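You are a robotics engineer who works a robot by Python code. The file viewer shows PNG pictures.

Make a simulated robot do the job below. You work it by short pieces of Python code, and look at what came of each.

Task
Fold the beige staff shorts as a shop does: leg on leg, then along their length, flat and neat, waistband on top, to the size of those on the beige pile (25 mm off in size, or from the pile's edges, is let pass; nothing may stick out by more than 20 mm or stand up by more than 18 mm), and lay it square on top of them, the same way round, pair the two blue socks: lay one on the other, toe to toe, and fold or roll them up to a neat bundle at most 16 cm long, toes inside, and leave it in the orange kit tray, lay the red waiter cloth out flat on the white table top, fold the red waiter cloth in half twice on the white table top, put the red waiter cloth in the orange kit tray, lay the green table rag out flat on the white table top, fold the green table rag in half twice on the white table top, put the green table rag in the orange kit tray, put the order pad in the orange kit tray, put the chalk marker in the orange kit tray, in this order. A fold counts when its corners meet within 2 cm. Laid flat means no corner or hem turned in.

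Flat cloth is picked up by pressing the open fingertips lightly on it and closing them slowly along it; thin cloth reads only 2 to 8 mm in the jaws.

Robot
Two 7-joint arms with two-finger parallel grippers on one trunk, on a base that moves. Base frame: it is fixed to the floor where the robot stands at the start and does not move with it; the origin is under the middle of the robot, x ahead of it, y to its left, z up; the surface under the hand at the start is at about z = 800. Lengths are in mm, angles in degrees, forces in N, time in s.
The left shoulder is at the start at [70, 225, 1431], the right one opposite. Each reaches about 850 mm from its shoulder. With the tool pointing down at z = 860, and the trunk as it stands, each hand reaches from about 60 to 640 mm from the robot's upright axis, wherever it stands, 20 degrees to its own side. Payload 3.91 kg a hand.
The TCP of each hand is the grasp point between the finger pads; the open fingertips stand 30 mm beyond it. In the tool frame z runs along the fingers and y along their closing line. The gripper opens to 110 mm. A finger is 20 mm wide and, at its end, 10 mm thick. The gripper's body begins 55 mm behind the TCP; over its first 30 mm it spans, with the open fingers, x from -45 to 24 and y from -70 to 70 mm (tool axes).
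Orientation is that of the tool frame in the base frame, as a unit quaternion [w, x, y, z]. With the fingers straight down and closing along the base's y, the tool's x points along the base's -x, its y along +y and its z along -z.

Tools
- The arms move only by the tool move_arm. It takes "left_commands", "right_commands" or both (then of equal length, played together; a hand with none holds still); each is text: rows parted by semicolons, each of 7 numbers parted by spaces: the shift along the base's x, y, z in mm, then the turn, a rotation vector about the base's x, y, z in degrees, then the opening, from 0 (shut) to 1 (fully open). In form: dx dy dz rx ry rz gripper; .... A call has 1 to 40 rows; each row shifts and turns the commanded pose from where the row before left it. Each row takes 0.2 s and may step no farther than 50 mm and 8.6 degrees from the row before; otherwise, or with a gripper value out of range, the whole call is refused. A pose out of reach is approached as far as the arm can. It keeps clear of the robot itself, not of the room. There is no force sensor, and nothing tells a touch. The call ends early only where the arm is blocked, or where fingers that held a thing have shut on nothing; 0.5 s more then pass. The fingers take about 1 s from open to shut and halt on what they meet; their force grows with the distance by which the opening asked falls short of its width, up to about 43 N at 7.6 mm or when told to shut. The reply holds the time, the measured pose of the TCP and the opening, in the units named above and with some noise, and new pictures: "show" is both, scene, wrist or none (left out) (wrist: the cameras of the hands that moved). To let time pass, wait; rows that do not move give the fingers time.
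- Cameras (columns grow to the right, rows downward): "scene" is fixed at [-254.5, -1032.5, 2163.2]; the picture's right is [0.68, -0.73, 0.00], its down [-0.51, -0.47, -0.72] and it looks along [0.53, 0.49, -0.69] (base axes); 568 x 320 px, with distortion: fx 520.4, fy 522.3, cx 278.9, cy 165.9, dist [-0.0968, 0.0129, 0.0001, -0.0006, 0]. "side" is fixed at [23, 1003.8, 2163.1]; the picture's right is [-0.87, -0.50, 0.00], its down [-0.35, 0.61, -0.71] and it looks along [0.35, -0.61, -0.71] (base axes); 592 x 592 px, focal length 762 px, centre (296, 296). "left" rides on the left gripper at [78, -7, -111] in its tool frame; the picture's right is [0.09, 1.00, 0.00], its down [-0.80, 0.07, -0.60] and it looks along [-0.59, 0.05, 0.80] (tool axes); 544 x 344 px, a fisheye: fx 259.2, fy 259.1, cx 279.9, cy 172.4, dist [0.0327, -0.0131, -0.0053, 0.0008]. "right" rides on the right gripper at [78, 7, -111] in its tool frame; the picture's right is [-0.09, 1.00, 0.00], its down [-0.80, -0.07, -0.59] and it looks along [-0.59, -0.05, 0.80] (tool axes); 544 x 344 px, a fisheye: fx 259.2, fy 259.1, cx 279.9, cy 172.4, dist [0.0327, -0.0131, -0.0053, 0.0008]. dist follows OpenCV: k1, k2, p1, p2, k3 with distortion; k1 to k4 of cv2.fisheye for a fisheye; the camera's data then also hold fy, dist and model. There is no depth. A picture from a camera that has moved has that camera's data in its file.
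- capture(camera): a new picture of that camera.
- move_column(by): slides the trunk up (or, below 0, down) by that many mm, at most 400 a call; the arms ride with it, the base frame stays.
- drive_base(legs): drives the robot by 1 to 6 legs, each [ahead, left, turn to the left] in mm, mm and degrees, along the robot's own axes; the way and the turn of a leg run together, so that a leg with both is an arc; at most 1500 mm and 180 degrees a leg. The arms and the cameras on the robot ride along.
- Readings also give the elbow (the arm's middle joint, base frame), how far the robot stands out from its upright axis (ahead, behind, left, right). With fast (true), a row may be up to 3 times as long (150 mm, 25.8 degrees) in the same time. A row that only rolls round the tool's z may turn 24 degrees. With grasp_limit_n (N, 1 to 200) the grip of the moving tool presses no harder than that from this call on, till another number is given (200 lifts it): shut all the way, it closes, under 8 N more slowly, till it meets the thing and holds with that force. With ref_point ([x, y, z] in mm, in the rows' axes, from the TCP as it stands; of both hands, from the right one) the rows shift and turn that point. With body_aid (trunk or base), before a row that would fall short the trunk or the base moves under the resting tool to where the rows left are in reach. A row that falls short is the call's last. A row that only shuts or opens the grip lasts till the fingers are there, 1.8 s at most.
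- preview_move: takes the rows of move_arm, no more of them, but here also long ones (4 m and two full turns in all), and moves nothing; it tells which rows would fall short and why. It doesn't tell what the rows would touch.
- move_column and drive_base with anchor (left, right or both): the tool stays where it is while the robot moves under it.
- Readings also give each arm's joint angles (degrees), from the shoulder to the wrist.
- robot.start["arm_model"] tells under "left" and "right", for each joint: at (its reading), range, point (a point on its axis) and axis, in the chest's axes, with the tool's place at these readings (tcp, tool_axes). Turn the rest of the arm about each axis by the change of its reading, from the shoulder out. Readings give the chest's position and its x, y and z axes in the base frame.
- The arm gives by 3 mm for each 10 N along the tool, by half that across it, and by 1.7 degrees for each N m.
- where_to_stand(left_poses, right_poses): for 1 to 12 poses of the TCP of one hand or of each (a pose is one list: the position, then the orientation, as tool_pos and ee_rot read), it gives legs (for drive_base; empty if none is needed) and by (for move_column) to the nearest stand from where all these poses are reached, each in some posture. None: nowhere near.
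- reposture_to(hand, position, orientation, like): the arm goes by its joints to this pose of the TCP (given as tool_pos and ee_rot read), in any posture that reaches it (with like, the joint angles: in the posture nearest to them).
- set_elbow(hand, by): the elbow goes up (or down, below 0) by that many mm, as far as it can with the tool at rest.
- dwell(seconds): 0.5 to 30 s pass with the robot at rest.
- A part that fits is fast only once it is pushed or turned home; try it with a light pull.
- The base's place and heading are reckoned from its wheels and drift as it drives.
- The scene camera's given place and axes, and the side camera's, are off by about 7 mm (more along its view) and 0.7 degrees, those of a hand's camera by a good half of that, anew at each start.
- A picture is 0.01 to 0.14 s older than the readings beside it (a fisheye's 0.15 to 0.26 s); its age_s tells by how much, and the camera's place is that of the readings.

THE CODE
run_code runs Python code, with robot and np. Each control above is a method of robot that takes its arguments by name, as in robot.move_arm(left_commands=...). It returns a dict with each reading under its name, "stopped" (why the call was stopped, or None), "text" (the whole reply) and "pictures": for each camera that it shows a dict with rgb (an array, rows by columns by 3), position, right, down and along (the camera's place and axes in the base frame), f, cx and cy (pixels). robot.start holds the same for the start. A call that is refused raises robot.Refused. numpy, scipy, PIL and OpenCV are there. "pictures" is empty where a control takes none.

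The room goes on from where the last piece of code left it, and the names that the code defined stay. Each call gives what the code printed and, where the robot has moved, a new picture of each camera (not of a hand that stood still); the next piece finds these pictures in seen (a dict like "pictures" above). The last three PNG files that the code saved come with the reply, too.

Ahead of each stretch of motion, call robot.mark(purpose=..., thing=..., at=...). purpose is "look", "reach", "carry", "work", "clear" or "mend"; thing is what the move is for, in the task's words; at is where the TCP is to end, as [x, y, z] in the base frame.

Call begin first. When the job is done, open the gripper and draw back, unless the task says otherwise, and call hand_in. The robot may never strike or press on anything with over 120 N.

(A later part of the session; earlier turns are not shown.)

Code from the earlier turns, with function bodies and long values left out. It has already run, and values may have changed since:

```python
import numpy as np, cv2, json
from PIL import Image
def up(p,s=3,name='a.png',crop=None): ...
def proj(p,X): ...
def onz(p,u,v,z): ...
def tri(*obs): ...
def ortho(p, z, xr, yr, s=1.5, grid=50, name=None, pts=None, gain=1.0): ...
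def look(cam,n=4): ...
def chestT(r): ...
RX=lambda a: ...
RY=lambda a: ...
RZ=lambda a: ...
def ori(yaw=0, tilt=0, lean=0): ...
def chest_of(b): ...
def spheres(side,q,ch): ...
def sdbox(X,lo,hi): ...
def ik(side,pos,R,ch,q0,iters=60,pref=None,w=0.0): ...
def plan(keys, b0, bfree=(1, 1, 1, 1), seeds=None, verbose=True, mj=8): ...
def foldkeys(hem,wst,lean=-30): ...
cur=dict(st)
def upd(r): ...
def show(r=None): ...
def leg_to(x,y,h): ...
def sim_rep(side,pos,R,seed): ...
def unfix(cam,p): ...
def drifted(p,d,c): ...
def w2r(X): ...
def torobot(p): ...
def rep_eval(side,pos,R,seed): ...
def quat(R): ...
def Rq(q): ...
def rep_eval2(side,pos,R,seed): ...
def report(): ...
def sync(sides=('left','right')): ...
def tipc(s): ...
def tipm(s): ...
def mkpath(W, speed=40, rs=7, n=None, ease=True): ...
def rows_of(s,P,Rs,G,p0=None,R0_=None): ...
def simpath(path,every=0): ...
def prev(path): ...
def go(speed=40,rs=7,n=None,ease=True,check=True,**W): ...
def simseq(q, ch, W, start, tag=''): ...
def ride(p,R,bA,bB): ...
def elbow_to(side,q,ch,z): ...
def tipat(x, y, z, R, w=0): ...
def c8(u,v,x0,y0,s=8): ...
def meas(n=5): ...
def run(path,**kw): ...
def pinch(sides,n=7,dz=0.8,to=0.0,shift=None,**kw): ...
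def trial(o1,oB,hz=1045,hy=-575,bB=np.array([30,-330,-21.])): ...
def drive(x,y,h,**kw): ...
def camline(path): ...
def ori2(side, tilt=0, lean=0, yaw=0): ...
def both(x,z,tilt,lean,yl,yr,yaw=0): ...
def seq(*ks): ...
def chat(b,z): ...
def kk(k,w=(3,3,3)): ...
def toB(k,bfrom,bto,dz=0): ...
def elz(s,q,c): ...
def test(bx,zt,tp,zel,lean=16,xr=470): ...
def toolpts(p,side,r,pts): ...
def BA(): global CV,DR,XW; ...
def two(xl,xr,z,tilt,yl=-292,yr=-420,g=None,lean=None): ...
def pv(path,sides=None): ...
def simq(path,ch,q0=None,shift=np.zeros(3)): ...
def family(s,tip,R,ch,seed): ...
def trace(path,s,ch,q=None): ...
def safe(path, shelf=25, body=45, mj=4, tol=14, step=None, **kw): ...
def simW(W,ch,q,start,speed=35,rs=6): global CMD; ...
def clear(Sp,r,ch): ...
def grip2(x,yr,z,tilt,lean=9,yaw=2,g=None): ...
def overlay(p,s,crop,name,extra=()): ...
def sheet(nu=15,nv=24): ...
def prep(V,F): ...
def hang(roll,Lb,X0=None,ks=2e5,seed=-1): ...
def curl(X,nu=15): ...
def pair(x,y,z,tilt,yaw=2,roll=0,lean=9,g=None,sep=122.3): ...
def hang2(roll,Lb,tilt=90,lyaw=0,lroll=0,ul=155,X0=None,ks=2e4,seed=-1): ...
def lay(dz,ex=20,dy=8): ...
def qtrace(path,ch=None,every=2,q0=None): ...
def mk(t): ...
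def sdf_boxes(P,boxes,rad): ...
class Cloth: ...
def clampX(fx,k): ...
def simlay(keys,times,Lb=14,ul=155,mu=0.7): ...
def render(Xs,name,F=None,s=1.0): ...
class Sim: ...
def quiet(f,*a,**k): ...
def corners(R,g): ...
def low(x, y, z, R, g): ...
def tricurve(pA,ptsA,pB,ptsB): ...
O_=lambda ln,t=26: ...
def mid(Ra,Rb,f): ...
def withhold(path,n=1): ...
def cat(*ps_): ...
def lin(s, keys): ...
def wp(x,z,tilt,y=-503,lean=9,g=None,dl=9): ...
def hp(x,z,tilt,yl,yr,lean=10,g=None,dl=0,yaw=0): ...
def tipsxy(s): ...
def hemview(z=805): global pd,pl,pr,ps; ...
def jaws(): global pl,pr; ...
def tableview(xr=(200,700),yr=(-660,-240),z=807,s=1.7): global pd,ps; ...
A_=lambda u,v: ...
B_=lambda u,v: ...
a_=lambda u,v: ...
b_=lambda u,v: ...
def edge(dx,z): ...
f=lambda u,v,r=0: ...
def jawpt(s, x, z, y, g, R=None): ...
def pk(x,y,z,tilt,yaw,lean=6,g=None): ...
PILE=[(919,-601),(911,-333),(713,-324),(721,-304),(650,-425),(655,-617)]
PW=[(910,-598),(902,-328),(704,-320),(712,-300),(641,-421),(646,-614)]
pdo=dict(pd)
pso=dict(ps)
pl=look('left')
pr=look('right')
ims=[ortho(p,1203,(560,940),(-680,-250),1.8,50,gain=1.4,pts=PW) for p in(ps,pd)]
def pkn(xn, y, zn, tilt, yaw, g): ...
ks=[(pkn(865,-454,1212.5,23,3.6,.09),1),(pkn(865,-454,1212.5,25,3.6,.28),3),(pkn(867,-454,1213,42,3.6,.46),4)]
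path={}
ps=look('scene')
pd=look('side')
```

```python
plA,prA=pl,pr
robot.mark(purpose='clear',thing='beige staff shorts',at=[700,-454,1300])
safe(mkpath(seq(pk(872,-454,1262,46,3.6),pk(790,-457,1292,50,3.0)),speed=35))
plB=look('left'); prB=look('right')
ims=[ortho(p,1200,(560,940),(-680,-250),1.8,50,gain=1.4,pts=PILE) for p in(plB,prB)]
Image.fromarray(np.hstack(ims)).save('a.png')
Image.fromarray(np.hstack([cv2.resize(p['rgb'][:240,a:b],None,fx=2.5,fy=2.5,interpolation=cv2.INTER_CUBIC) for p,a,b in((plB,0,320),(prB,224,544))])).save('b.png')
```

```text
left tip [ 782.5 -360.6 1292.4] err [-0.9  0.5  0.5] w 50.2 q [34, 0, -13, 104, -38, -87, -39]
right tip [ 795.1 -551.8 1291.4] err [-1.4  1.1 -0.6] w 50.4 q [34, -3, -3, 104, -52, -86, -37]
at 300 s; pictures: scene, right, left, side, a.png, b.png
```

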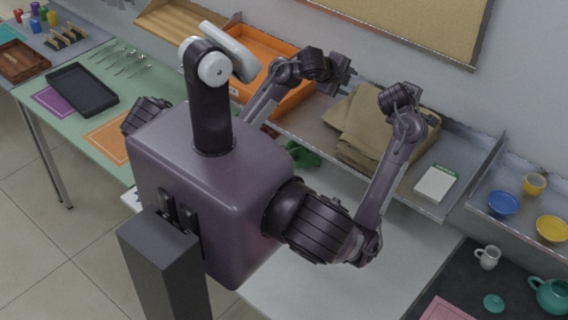

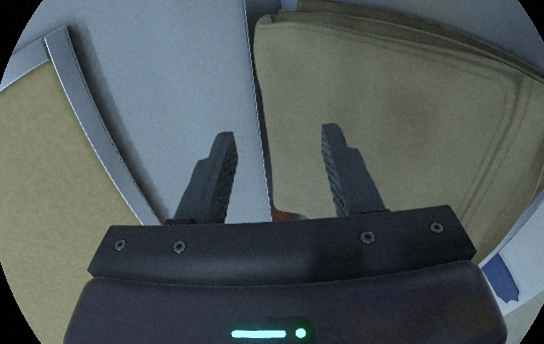

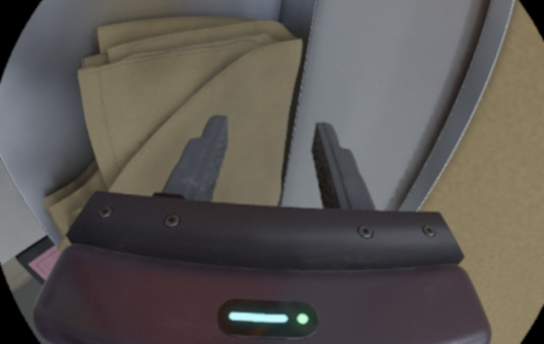

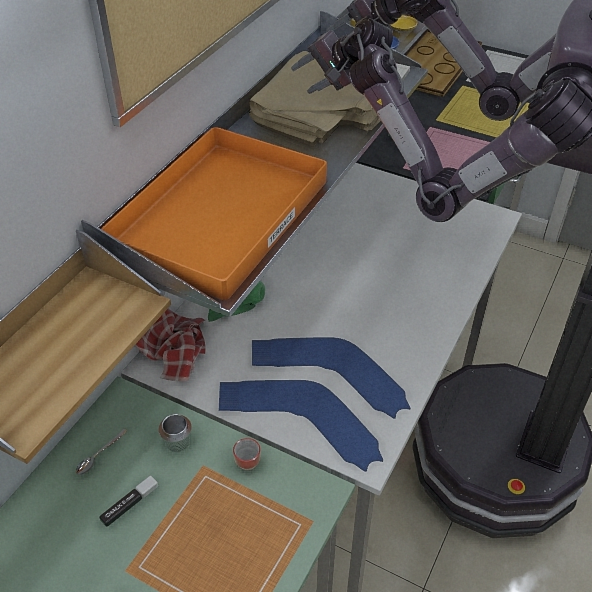

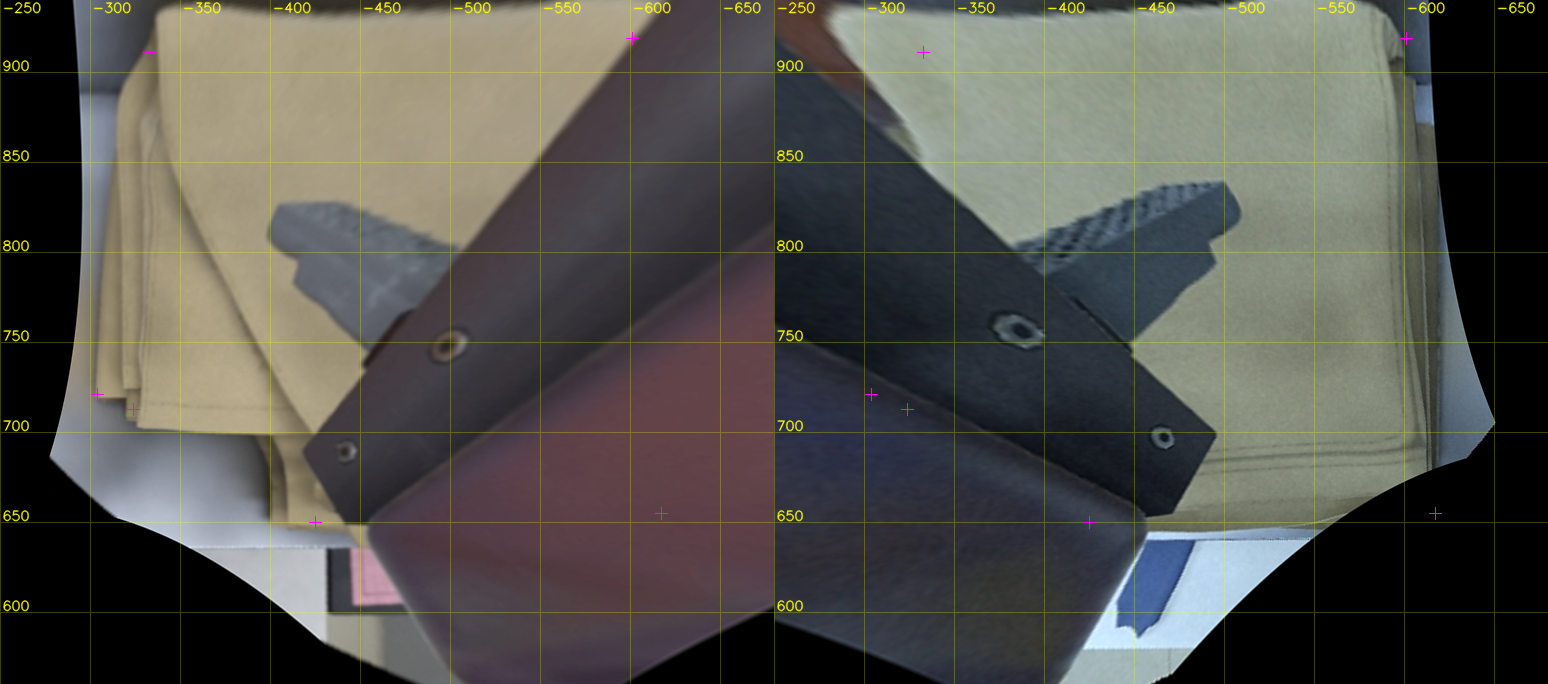

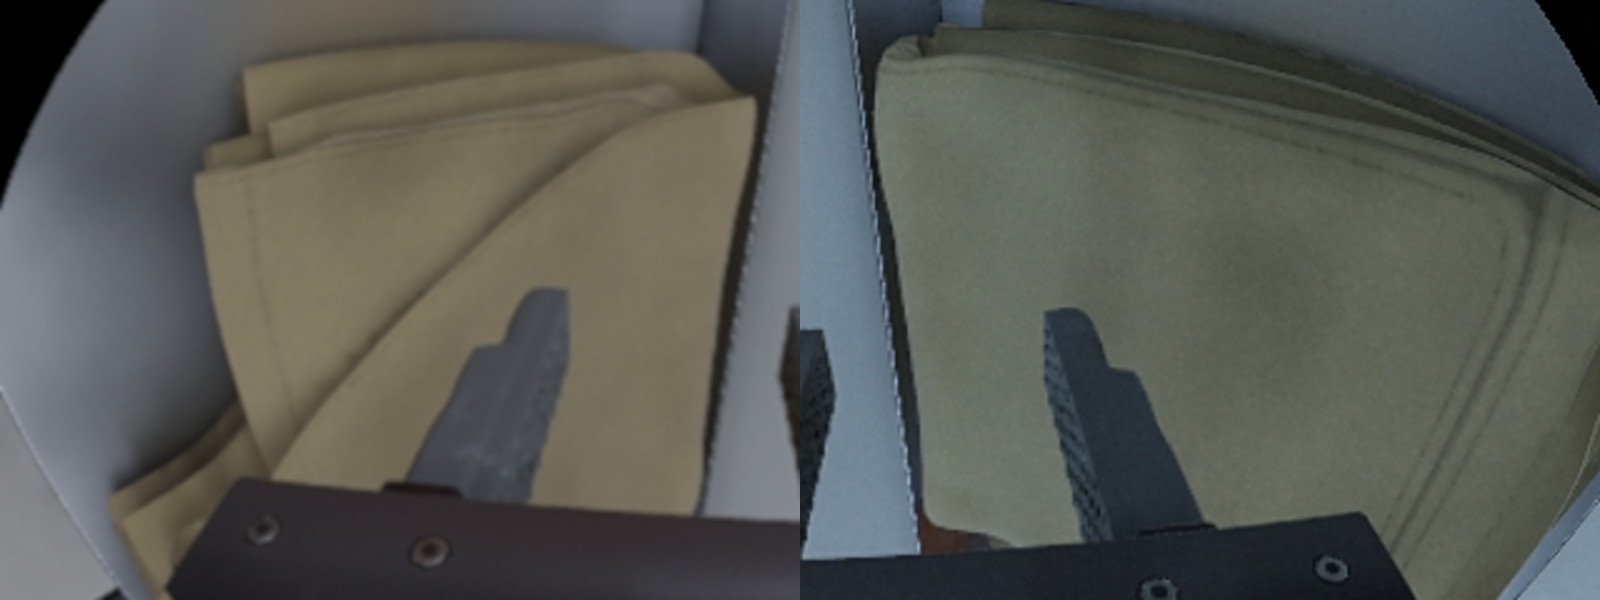

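```python
print('fold left',tri((plA,297,79),(plB,301.5,39.5)))
def sidebyside(ps_,s,crops,name):
    Image.fromarray(np.hstack([cv2.resize(p['rgb'][c[1]:c[3],c[0]:c[2]],None,fx=s,fy=s,interpolation=cv2.INTER_CUBIC) for p,c in zip(ps_,crops)])).save(name)
def bright(p,g=1.8):
    q=dict(p); q['rgb']=np.clip(p['rgb'].astype(float)*g,0,255).astype(np.uint8); return q
sidebyside([bright(prA),bright(prB)],7,[(240,10,350,110),(240,0,350,100)],'a.png')
sidebyside([plA,plB],6,[(190,20,320,120),(190,0,320,100)],'b.png')
pd=look('side',8); up(pd,8,'c.png',(240,50,390,150))
```

```text
fold left (array([ 900. , -330.8, 1222.7]), [0.2, 0.2])
at 300 s; pictures: a.png, b.png, c.png
```

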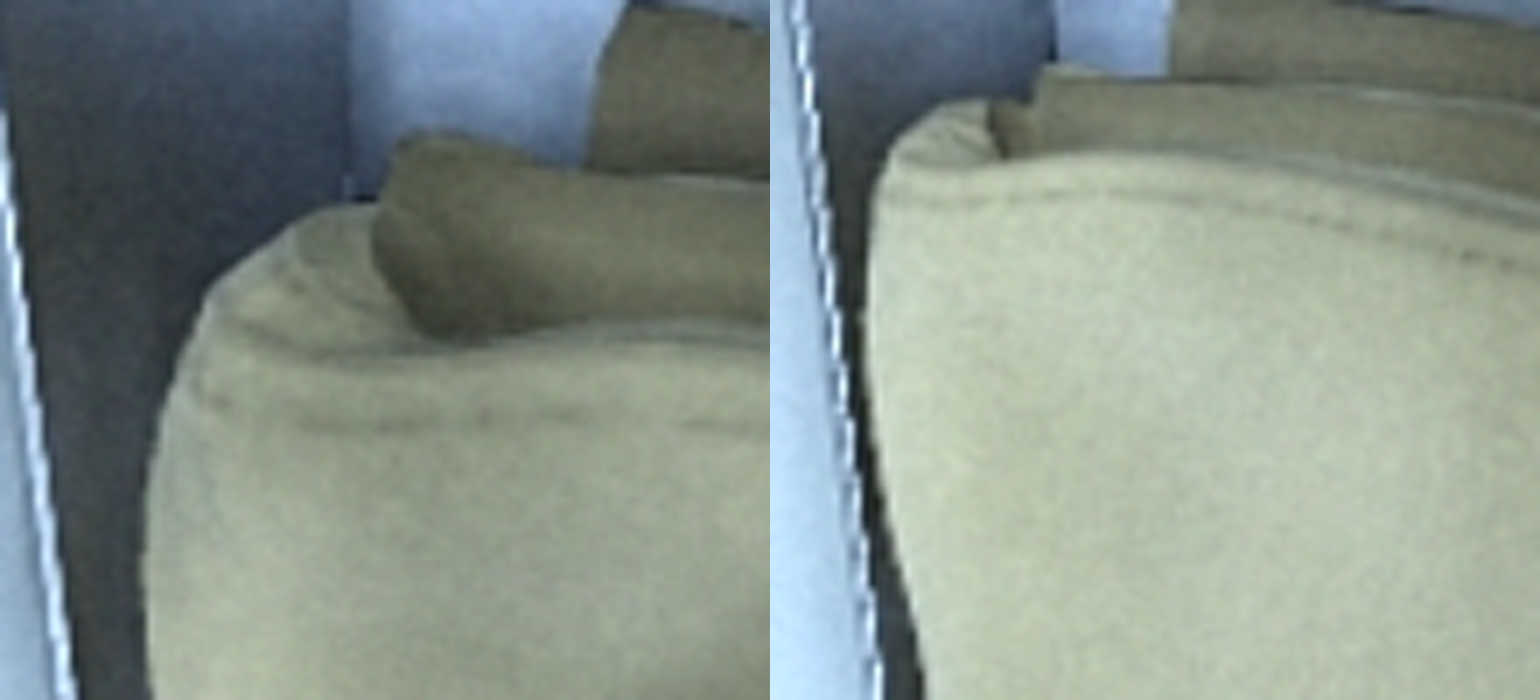

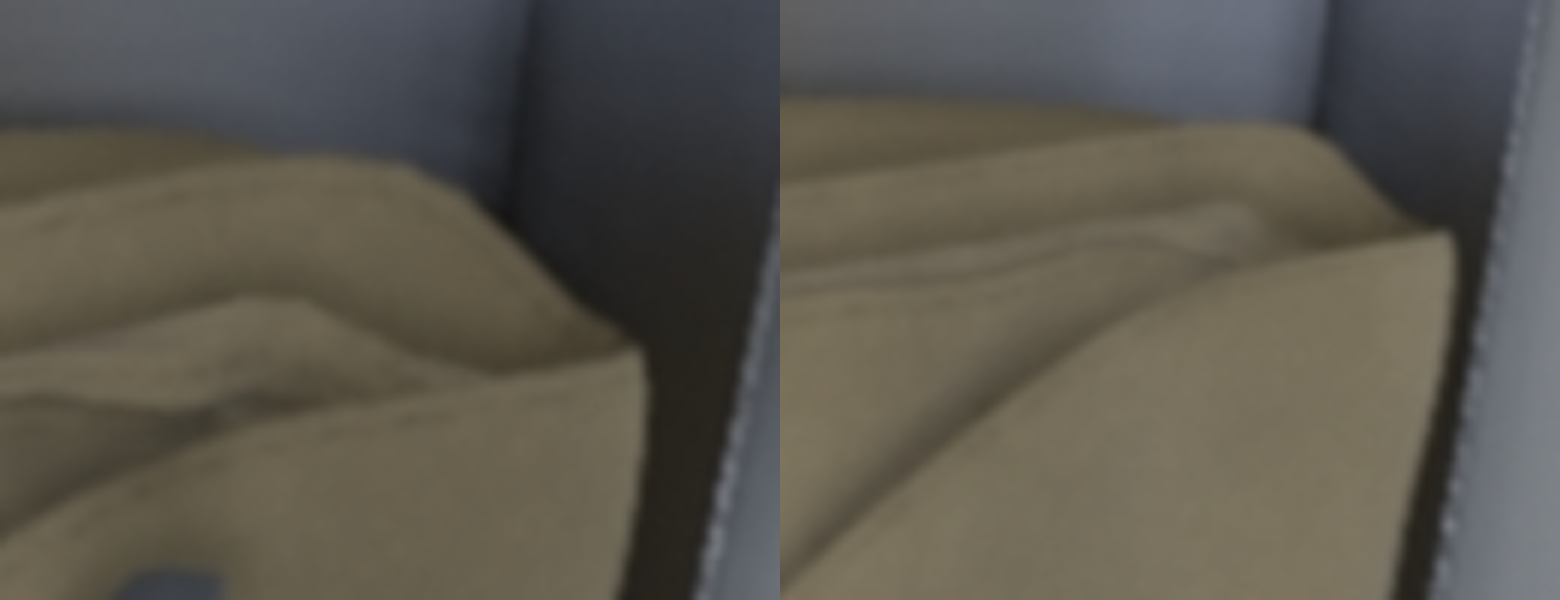

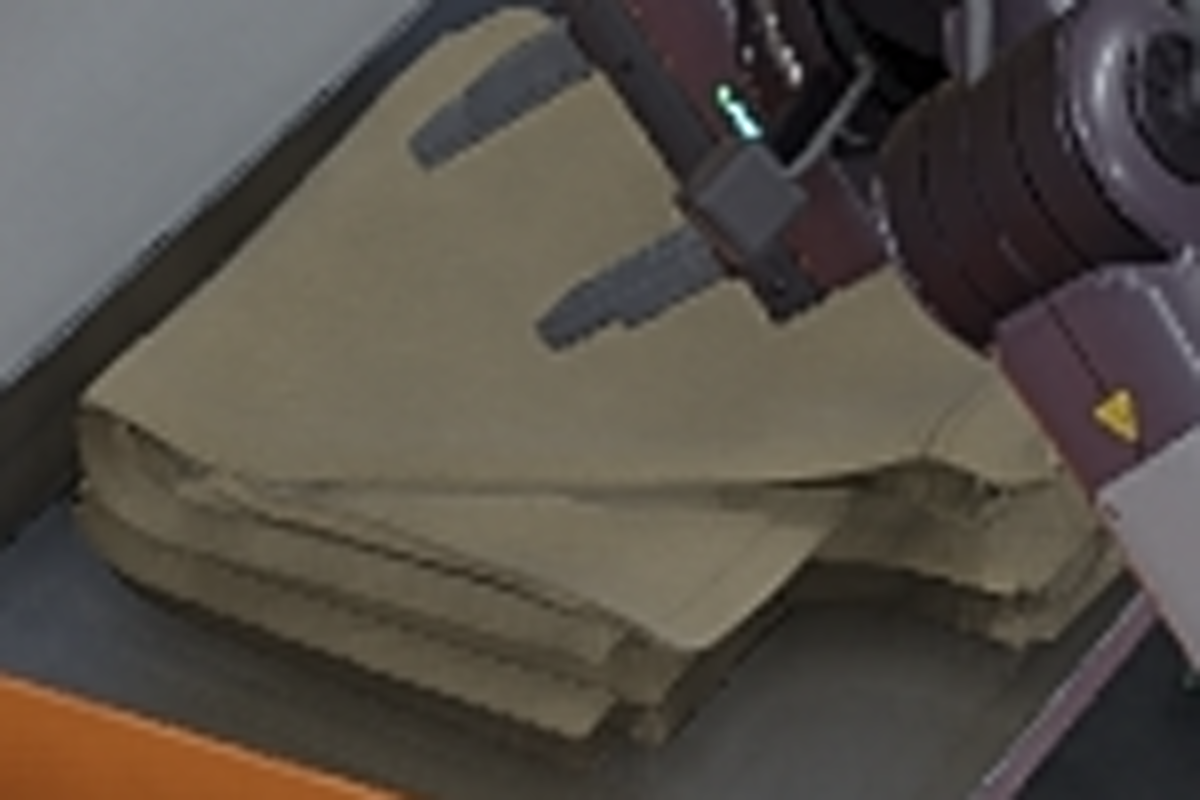

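```python
from scipy.ndimage import gaussian_filter, uniform_filter
def gray(p): return p['rgb'].astype(np.float32).mean(2)
def sweep(pa,pb,xr,yr,zs,s=1.0,win=21,hp_=4,lp=0.8):
    xs=np.arange(xr[1],xr[0],-1/s); ys=np.arange(yr[1],yr[0],-1/s); Y,X=np.meshgrid(ys,xs); C=[]
    ga,gb=gray(pa),gray(pb)
    for z in zs:
        P=np.stack([X,Y,np.full_like(X,z)],-1); ims=[]
        for p,g in((pa,ga),(pb,gb)):
            uv=proj(p,P).astype(np.float32); im=cv2.remap(g,uv[...,0],uv[...,1],cv2.INTER_CUBIC); im=gaussian_filter(im,lp)-gaussian_filter(im,hp_); ims.append(np.tanh(im/1.5))
        a,b=ims; C.append(uniform_filter(a*b,win)/np.sqrt(uniform_filter(a*a,win)*uniform_filter(b*b,win)+1e-6))
    C=np.array(C); return xs,ys,np.array(zs)[C.argmax(0)],C.max(0)
prB=look('right',16); plB=look('left',16)
xs,ys,Z,Cm=sweep(prA,prB,(680,920),(-620,-420),np.arange(1180,1235,1.),win=25,hp_=5,lp=1.0)
np.set_printoptions(linewidth=220)
print('    ',ys[::15].astype(int))
for i in range(0,len(xs),12): print(int(xs[i]),' '.join('%4d'%z if c>0.45 else '   .' for z,c in zip(Z[i,::15],Cm[i,::15])))
xs,ys,Z,Cm=sweep(plA,plB,(680,920),(-480,-300),np.arange(1180,1235,1.),win=25,hp_=5,lp=1.0)
print('    ',ys[::15].astype(int))
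for i in range(0,len(xs),12): print(int(xs[i]),' '.join('%4d'%z if c>0.45 else '   .' for z,c in zip(Z[i,::15],Cm[i,::15])))
# ridge of the fold from the two silhouettes
def sil(p,rows,u0,u1):
    g=p['rgb'].astype(float); b=gaussian_filter(g[...,0]-g[...,2]*0.6,0.6); out=[]
    for v in rows:
        d=np.abs(np.gradient(b[v,u0:u1])); i=d.argmax(); out.append((u0+i,v))
    return out
_=tricurve(plA,[(297,85),(296,100),(292,125),(286,155),(280,190)],plB,[(301.5,40),(301,55),(297,80),(293,105),(288,135),(284,165),(281,200)])
_=tricurve(prA,[(264,62),(261,80),(261,100),(266,130),(273,165),(277,200)],prB,[(256,24),(254,40),(254,60),(258,85),(264,115),(268,150),(272,200)])
```

```text
[-420 -435 -450 -465 -480 -495 -510 -525 -540 -555 -570 -585 -600 -615]
920 1219 1210 1215 1216 1216 1213 1215 1217 1220 1220 1219 1219 1234 1234
908    . 1209 1214 1216 1216 1216 1215 1218 1220 1220 1220 1219 1222    .
896    .    . 1213 1217 1218 1218 1219 1220 1222 1223 1223 1222 1228    .
884    .    . 1214    .    . 1211 1228    .    . 1232 1232 1228 1216    .
872    .    .    .    .    .    .    .    .    .    .    . 1211 1219    .
860    .    .    .    .    .    .    .    .    . 1219    . 1224 1220    .
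848 1194    .    .    .    .    .    .    .    .    .    .    .    . 1190
836 1194    .    .    .    .    .    .    .    .    .    .    . 1205    .
824 1194    .    .    .    .    .    .    .    .    . 1220    . 1213    .
812    .    . 1185    .    .    .    .    .    .    . 1214 1215 1214    .
800 1218    .    .    .    .    .    . 1185    .    .    . 1215 1213 1201
788    .    .    .    .    .    .    .    .    .    .    . 1223 1210    .
776 1199 1200    .    .    .    .    .    .    . 1212 1213 1233    .    .
764    .    .    .    .    . 1232    .    .    .    . 1182    .    .    .
752    .    .    .    .    . 1231    .    .    .    .    .    .    .    .
740    .    .    .    .    .    .    .    .    .    . 1234    .    .    .
728    .    .    .    .    .    . 1206 1232    .    .    .    .    .    .
716    .    .    . 1234 1180 1197 1214 1226    .    .    .    .    .    .
704 1190    .    .    . 1234 1180    .    .    .    .    .    .    .    .
692 1203    .    .    .    .    .    .    .    .    .    .    .    .    .
     [-300 -315 -330 -345 -360 -375 -390 -405 -420 -435 -450 -465]
920 1212 1212 1229 1229 1228 1229 1229 1230 1231 1217 1209    .
908 1212 1212 1219 1219 1189 1219 1219 1219 1219 1219 1209    .
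896 1181 1225 1225 1225 1225 1223 1222 1221 1220 1215 1209    .
884 1180 1180 1208 1224 1226 1225 1222 1221 1224    . 1233    .
872 1180 1180 1200 1214 1234 1233 1232 1232    .    . 1234    .
860 1180 1182 1203 1195 1180    .    . 1205    .    .    .    .
848 1180 1186 1207 1195 1182 1180    .    .    .    .    .    .
836 1180 1199 1207 1209 1192 1180 1202    .    .    .    .    .
824 1180 1182 1202 1217 1204 1185 1180 1197    .    .    .    .
812 1180 1180 1204 1223 1204 1188 1186 1231    .    .    .    .
800 1180 1180 1205 1204 1210 1192 1191 1231    .    .    .    .
788 1180 1184 1208 1207 1198 1191    .    .    .    .    .    .
776 1180 1185 1204 1210 1200 1182    .    .    .    .    .    .
764 1180 1181 1202 1220 1204 1187    .    .    .    .    .    .
752 1180 1181    . 1234 1206 1191 1180 1234    .    .    .    .
740    .    .    . 1234 1227 1203 1180 1230    .    .    .    .
728    .    .    .    .    . 1216 1210 1211 1192    .    .    .
716    .    .    .    .    .    . 1197 1215 1194    .    .    .
704    .    .    .    .    .    . 1194 1194    .    . 1200 1181
692    .    .    .    .    .    . 1194 1194    .    . 1234 1233
(array([ 899.4, -334. , 1223.8]), [0.1, 0.1])
(array([ 899.6, -343.7, 1225. ]), [0.0, 0.0])
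(array([ 898.8, -360.9, 1226.2]), [0.0, 0.0])
(array([ 895.5, -382.5, 1228.6]), [0.0, 0.0])
(array([ 897.6, -418.1, 1227.3]), [0.0, 0.0])
(array([ 913.8, -588.1, 1215.2]), [0.0, 0.0])
(array([ 916.2, -576.4, 1216.6]), [0.0, 0.0])
(array([ 915. , -564. , 1219.2]), [0.1, 0.1])
(array([ 904.9, -549.6, 1226.7]), [0.1, 0.1])
(array([ 900. , -523.8, 1228. ]), [0.0, 0.0])
(array([ 905.5, -476.1, 1221.2]), [0.1, 0.1])
at 300 s; pictures: none, as the robot has not moved
```

```python
def pk2(x,y,zlow,tilt,yaw,sep,g=0.0,lean=3):
    Q=RZ(yaw); c=np.array([x,y,0.]); d=Q@np.array([0,sep/2,0]); o={}
    for s,sg in(('left',1),('right',-1)):
        R=Q@ori2(s,tilt,lean,0); q=c+sg*d; o[s]=low(q[0],q[1],zlow,R,g)
    return o
robot.mark(purpose='work',thing='beige staff shorts',at=[880,-457,1230])
path=mkpath(seq(pk2(842,-458,1232,40,3,165,.12),pk2(858,-458,1208,35,3,160),pk2(880,-457,1203,33,3,160),pk2(893,-457,1198,32,3,160)),speed=[30,16,9,7],rs=6)
print(simq(path,chestT(cur)))
safe(withhold(path,2))
jaws()
```

```text
{'left': ([69, 99, -1, 84], 18, 0, [57, -4, -17, 55, -30, -78, -43]), 'right': ([69, 99, -9, 79], 22, 0, [56, 0, -12, 57, -40, -77, -40])}
left tip [ 886.8 -376.6 1205.4] err [-2.2  0.6  1.6] w 0.0 q [56, -4, -17, 58, -31, -79, -42]
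right tip [ 894.6 -536.6 1205.3] err [-2.7  0.3  1.5] w 0.0 q [55, 0, -12, 60, -41, -78, -39]
at 303 s; pictures: scene, right, left, side, a.png
```

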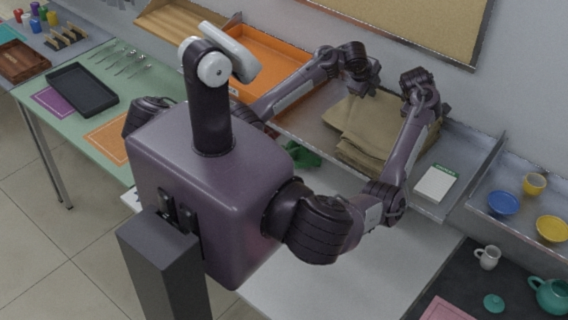

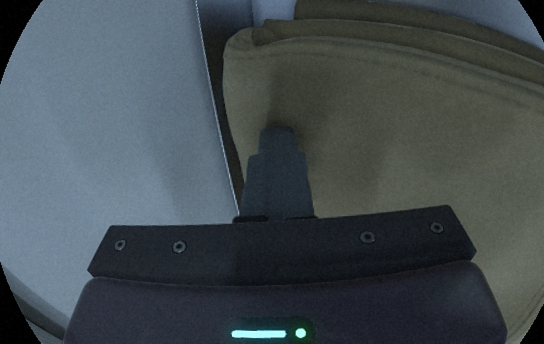

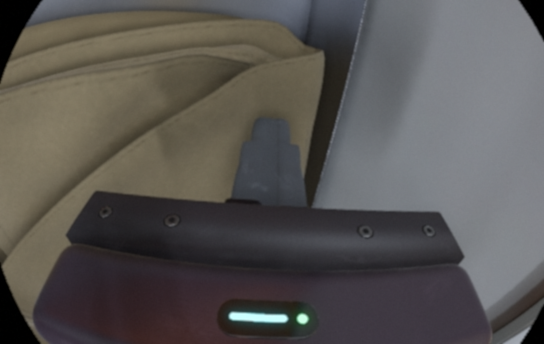

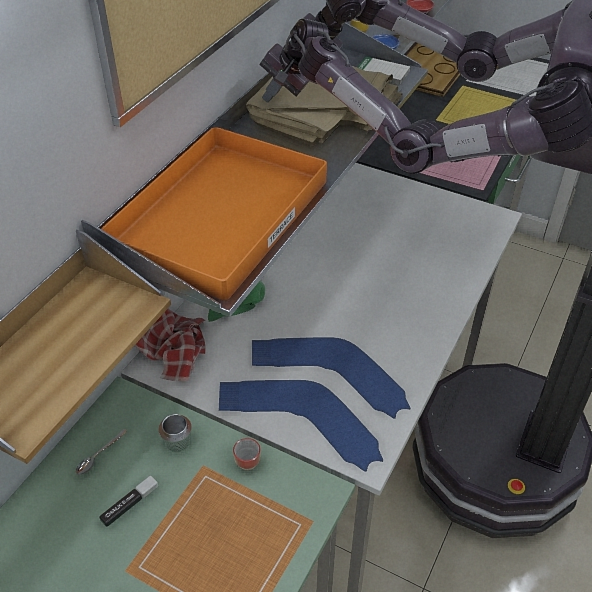

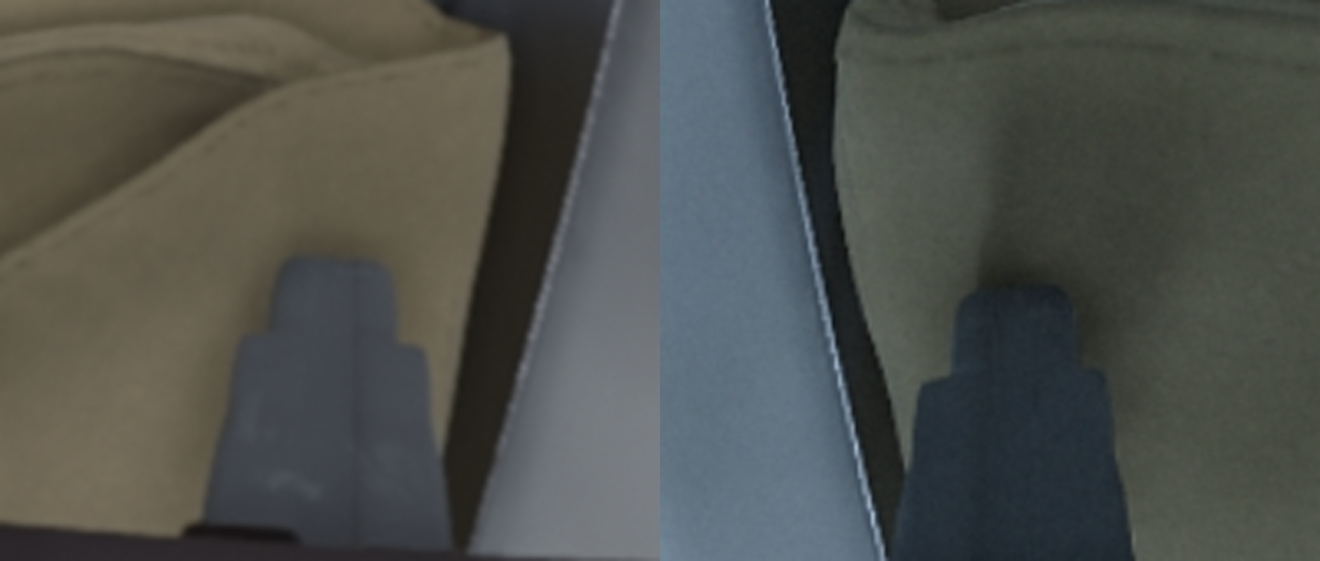

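```python
robot.mark(purpose='clear',thing='beige staff shorts',at=[760,-457,1300])
safe(mkpath(seq(pk2(888,-457,1215,34,3,160),pk2(880,-457,1248,40,3,175)),speed=22))
plA=look('left',8); prA=look('right',8)
safe(mkpath(seq(pk2(765,-459,1275,55,2.5,200)),speed=35))
plB=look('left',8); prB=look('right',8)
sidebyside([bright(plA,1.3),bright(plB,1.3)],2.3,[(0,0,350,240)]*2,'a.png')
sidebyside([bright(prA),bright(prB)],2.3,[(194,0,544,240)]*2,'b.png')
def hmap(pa,pb,xr,yr,dx=12,dy=15,zs=np.arange(1180,1240,1.)):
    xs,ys,Z,Cm=sweep(pa,pb,xr,yr,zs,win=21,hp_=5,lp=1.0)
    print('   ',' '.join('%4d'%y for y in ys[::dy]))
    for i in range(0,len(xs),dx): print(int(xs[i]),' '.join('%4d'%z if c>0.5 and zs[0]<z<zs[-1] else '   .' for z,c in zip(Z[i,::dy],Cm[i,::dy])))
hmap(prA,prB,(680,930),(-620,-420)); hmap(plA,plB,(680,930),(-480,-300))
```

```text
left tip [ 875.3 -369.  1254. ] err [-0.2  0.6 -0.9] w 0.0 q [51, -1, -18, 73, -32, -81, -40]
right tip [ 883.5 -544.2 1254.5] err [-1.   0.4 -0.3] w 0.0 q [51, 1, -10, 74, -44, -81, -37]
left tip [ 760.5 -358.7 1283.3] err [-0.2  0.4 -0.2] w 0.0 q [32, 12, -23, 112, -33, -83, -31]
right tip [ 768.2 -558.2 1282.9] err [-1.1  0.4 -0.6] w 0.0 q [28, 9, -12, 113, -46, -82, -29]
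    -420 -435 -450 -465 -480 -495 -510 -525 -540 -555 -570 -585 -600 -615
930 1209    . 1228    . 1229 1225 1232 1212 1212 1212 1229 1229 1229 1207
918 1228    . 1187    .    .    .    .    . 1213 1213 1214 1215 1214 1210
906 1198    . 1191    .    .    .    .    . 1217 1217 1218 1218 1219 1213
894 1233 1201    .    .    .    .    .    .    .    .    . 1191 1215 1217
882 1211    . 1188 1222    . 1209    .    . 1231    .    . 1205 1215    .
870 1225    .    .    .    .    .    . 1238 1235    . 1211 1203 1223    .
858    .    .    .    .    .    .    . 1208 1199    . 1213 1204 1230    .
846 1205    .    .    .    .    .    .    . 1201    .    . 1204 1232 1181
834    .    .    . 1197    .    .    .    . 1233 1236 1233 1206 1212 1181
822 1215 1217    .    .    .    .    . 1208    .    .    . 1217 1212    .
810 1225 1230    .    . 1226    .    . 1208    .    .    . 1218 1212    .
798 1224    .    .    .    .    .    .    . 1209 1213    . 1197 1210    .
786    .    .    .    .    .    .    .    . 1210 1213    . 1217 1214 1215
774    . 1233 1234    .    .    .    .    .    .    . 1215 1217 1209    .
762    .    . 1226 1233 1238    .    .    .    .    .    . 1221    .    .
750    .    .    . 1231 1231 1196    .    .    .    . 1195    .    .    .
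738    .    .    . 1231    . 1219 1224    .    .    . 1237    .    .    .
726 1193 1188    .    .    . 1221    .    .    .    .    .    .    .    .
714 1204 1210    .    .    .    . 1205    .    .    .    .    .    .    .
702 1202    .    .    .    .    .    .    .    .    .    .    .    .    .
690    .    .    .    .    .    .    .    .    .    .    .    .    .    .
    -300 -315 -330 -345 -360 -375 -390 -405 -420 -435 -450 -465
930 1204 1232 1231 1229 1230 1230 1230 1214 1212 1206 1235 1229
918 1208 1209 1208 1209 1209 1209 1230    . 1206    .    .    .
906 1213 1214 1208 1207 1208 1209    .    . 1210    .    . 1187
894    .    . 1195 1207 1208 1212    .    .    . 1237 1237 1188
882 1186 1185 1195 1208    .    . 1236    .    .    . 1187 1187
870 1224 1191 1202 1206    . 1231 1206    .    . 1216 1183    .
858 1195 1191 1206 1208 1235 1235 1233    .    .    .    .    .
846 1207 1191 1211 1208 1208    .    .    .    .    .    . 1232
834 1181 1188 1186 1208 1208    .    . 1207 1203    . 1216    .
822 1184 1189 1206 1202 1208 1208    . 1205 1205    .    . 1233
810 1183 1184 1184    . 1209 1209    . 1219    .    .    .    .
798    . 1185 1192 1206 1204 1209 1230    .    .    . 1210    .
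786 1185 1186 1206 1208 1203 1209 1211    .    .    .    .    .
774    . 1191 1207 1207 1204 1205 1210    . 1194    .    .    .
762    . 1192 1228 1214 1204 1204 1210 1204 1208 1233 1227    .
750    .    . 1187    . 1214 1204 1210 1209    . 1182 1225    .
738    .    . 1187 1181 1227 1201 1207 1211    . 1184 1222    .
726    .    .    .    .    . 1216 1206 1212 1212    .    .    .
714    .    .    .    .    .    .    . 1195    .    .    . 1224
702    .    .    .    .    .    . 1191 1193    .    .    . 1233
690    .    .    .    .    . 1187 1193    .    .    .    .    .
at 306 s; pictures: scene, right, left, side, a.png, b.png
```

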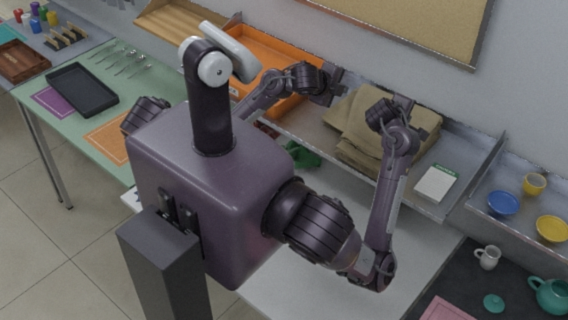

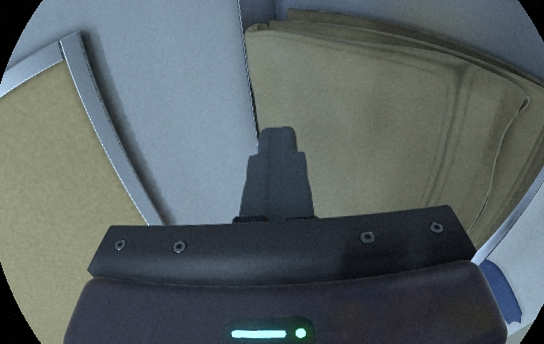

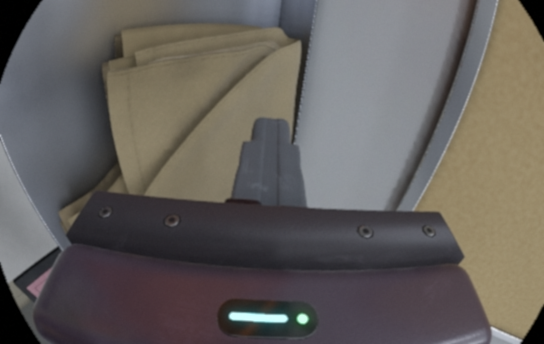

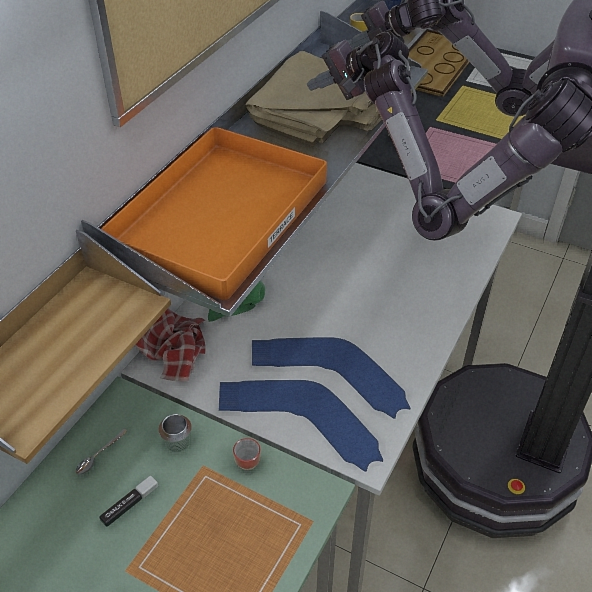

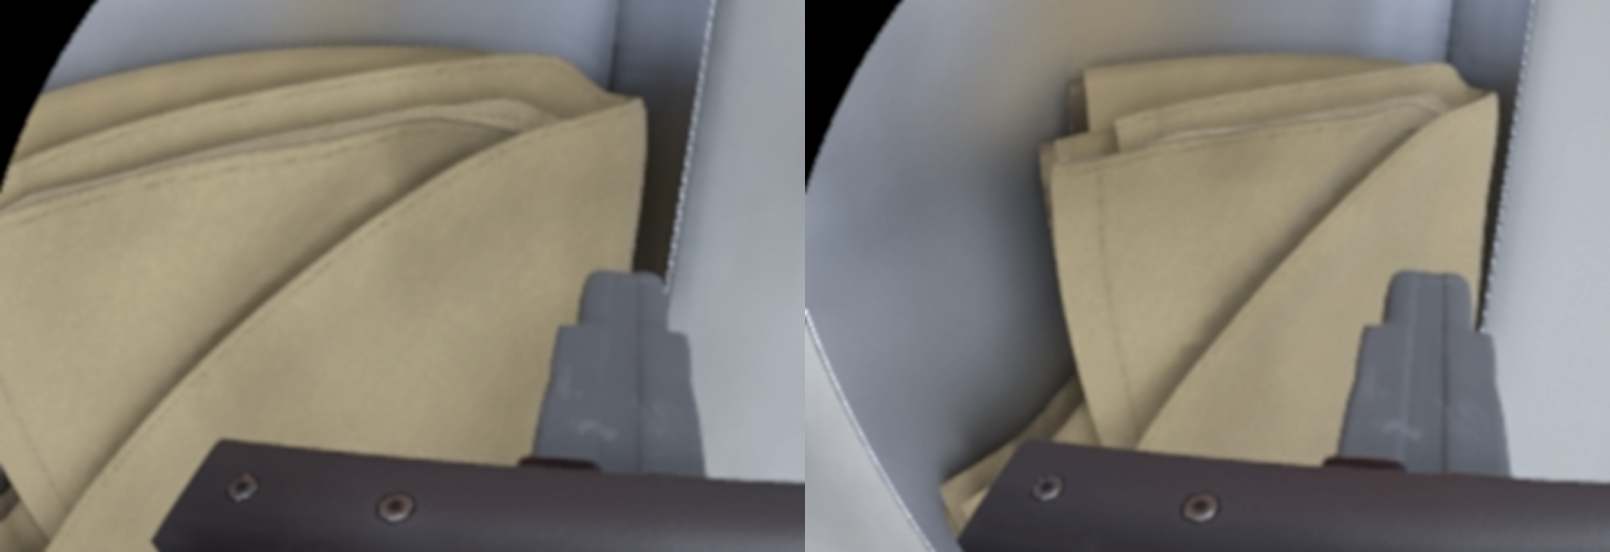

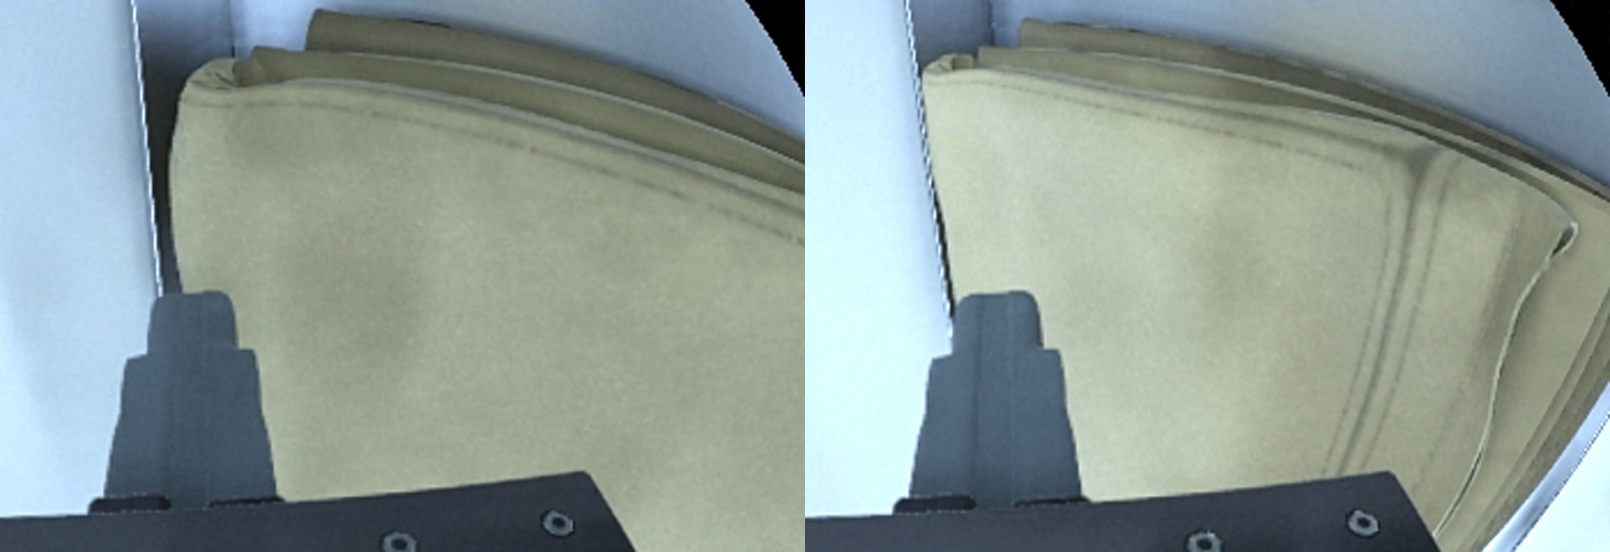

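```python
print('fold left',tri((plA,278.5,42.5),(plB,300,39.5)))
ps=look('scene',8); pd=look('side',8)
ims=[ortho(p,1208,(580,960),(-680,-250),1.8,50,gain=1.4,pts=PILE) for p in(plB,prB)]
Image.fromarray(np.hstack(ims)).save('a.png')
ims=[ortho(p,1208,(580,960),(-680,-250),1.8,50,gain=1.4,pts=PW) for p in(ps,pd)]
Image.fromarray(np.hstack(ims)).save('b.png')
_=tricurve(prA,[(77+194,55),(74+194,75),(75+194,100),(78+194,120)],prB,[(247,31),(247,50),(250,75),(254,100),(257,130)])
for z in(1205,1210,1215,1220): print('waist right corner',onz(prB,529,99,z).round(), 'mid',onz(prB,496,150,z).round(),onz(prB,490,190,z).round(),onz(prB,470,231,z).round())
print('pile waist edge',onz(prB,543,150,1187).round(),onz(prB,505,190,1187).round(),onz(prB,480,235,1187).round())
up(bright(prB),7,'c.png',(420,50,544,270))
```

```text
fold left (array([ 913. , -328. , 1207.3]), [0.3, 0.3])
(array([ 920.8, -580.6, 1214.2]), [0.1, 0.1])
(array([ 926.9, -563.7, 1212.2]), [0.0, 0.0])
(array([ 928.5, -541.8, 1211.3]), [0.1, 0.1])
(array([ 925.9, -525. , 1212.3]), [0.0, 0.0])
waist right corner [ 663. -609. 1205.] mid [ 669. -574. 1205.] [ 661. -548. 1205.] [ 657. -511. 1205.]
waist right corner [ 663. -610. 1210.] mid [ 669. -576. 1210.] [ 661. -552. 1210.] [ 657. -516. 1210.]
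waist right corner [ 663. -611. 1215.] mid [ 668. -578. 1215.] [ 661. -555. 1215.] [ 657. -521. 1215.]
waist right corner [ 663. -613. 1220.] mid [ 668. -581. 1220.] [ 661. -558. 1220.] [ 657. -525. 1220.]
pile waist edge [ 642. -582. 1187.] [ 651. -544. 1187.] [ 647. -498. 1187.]
at 306 s; pictures: a.png, b.png, c.png
```

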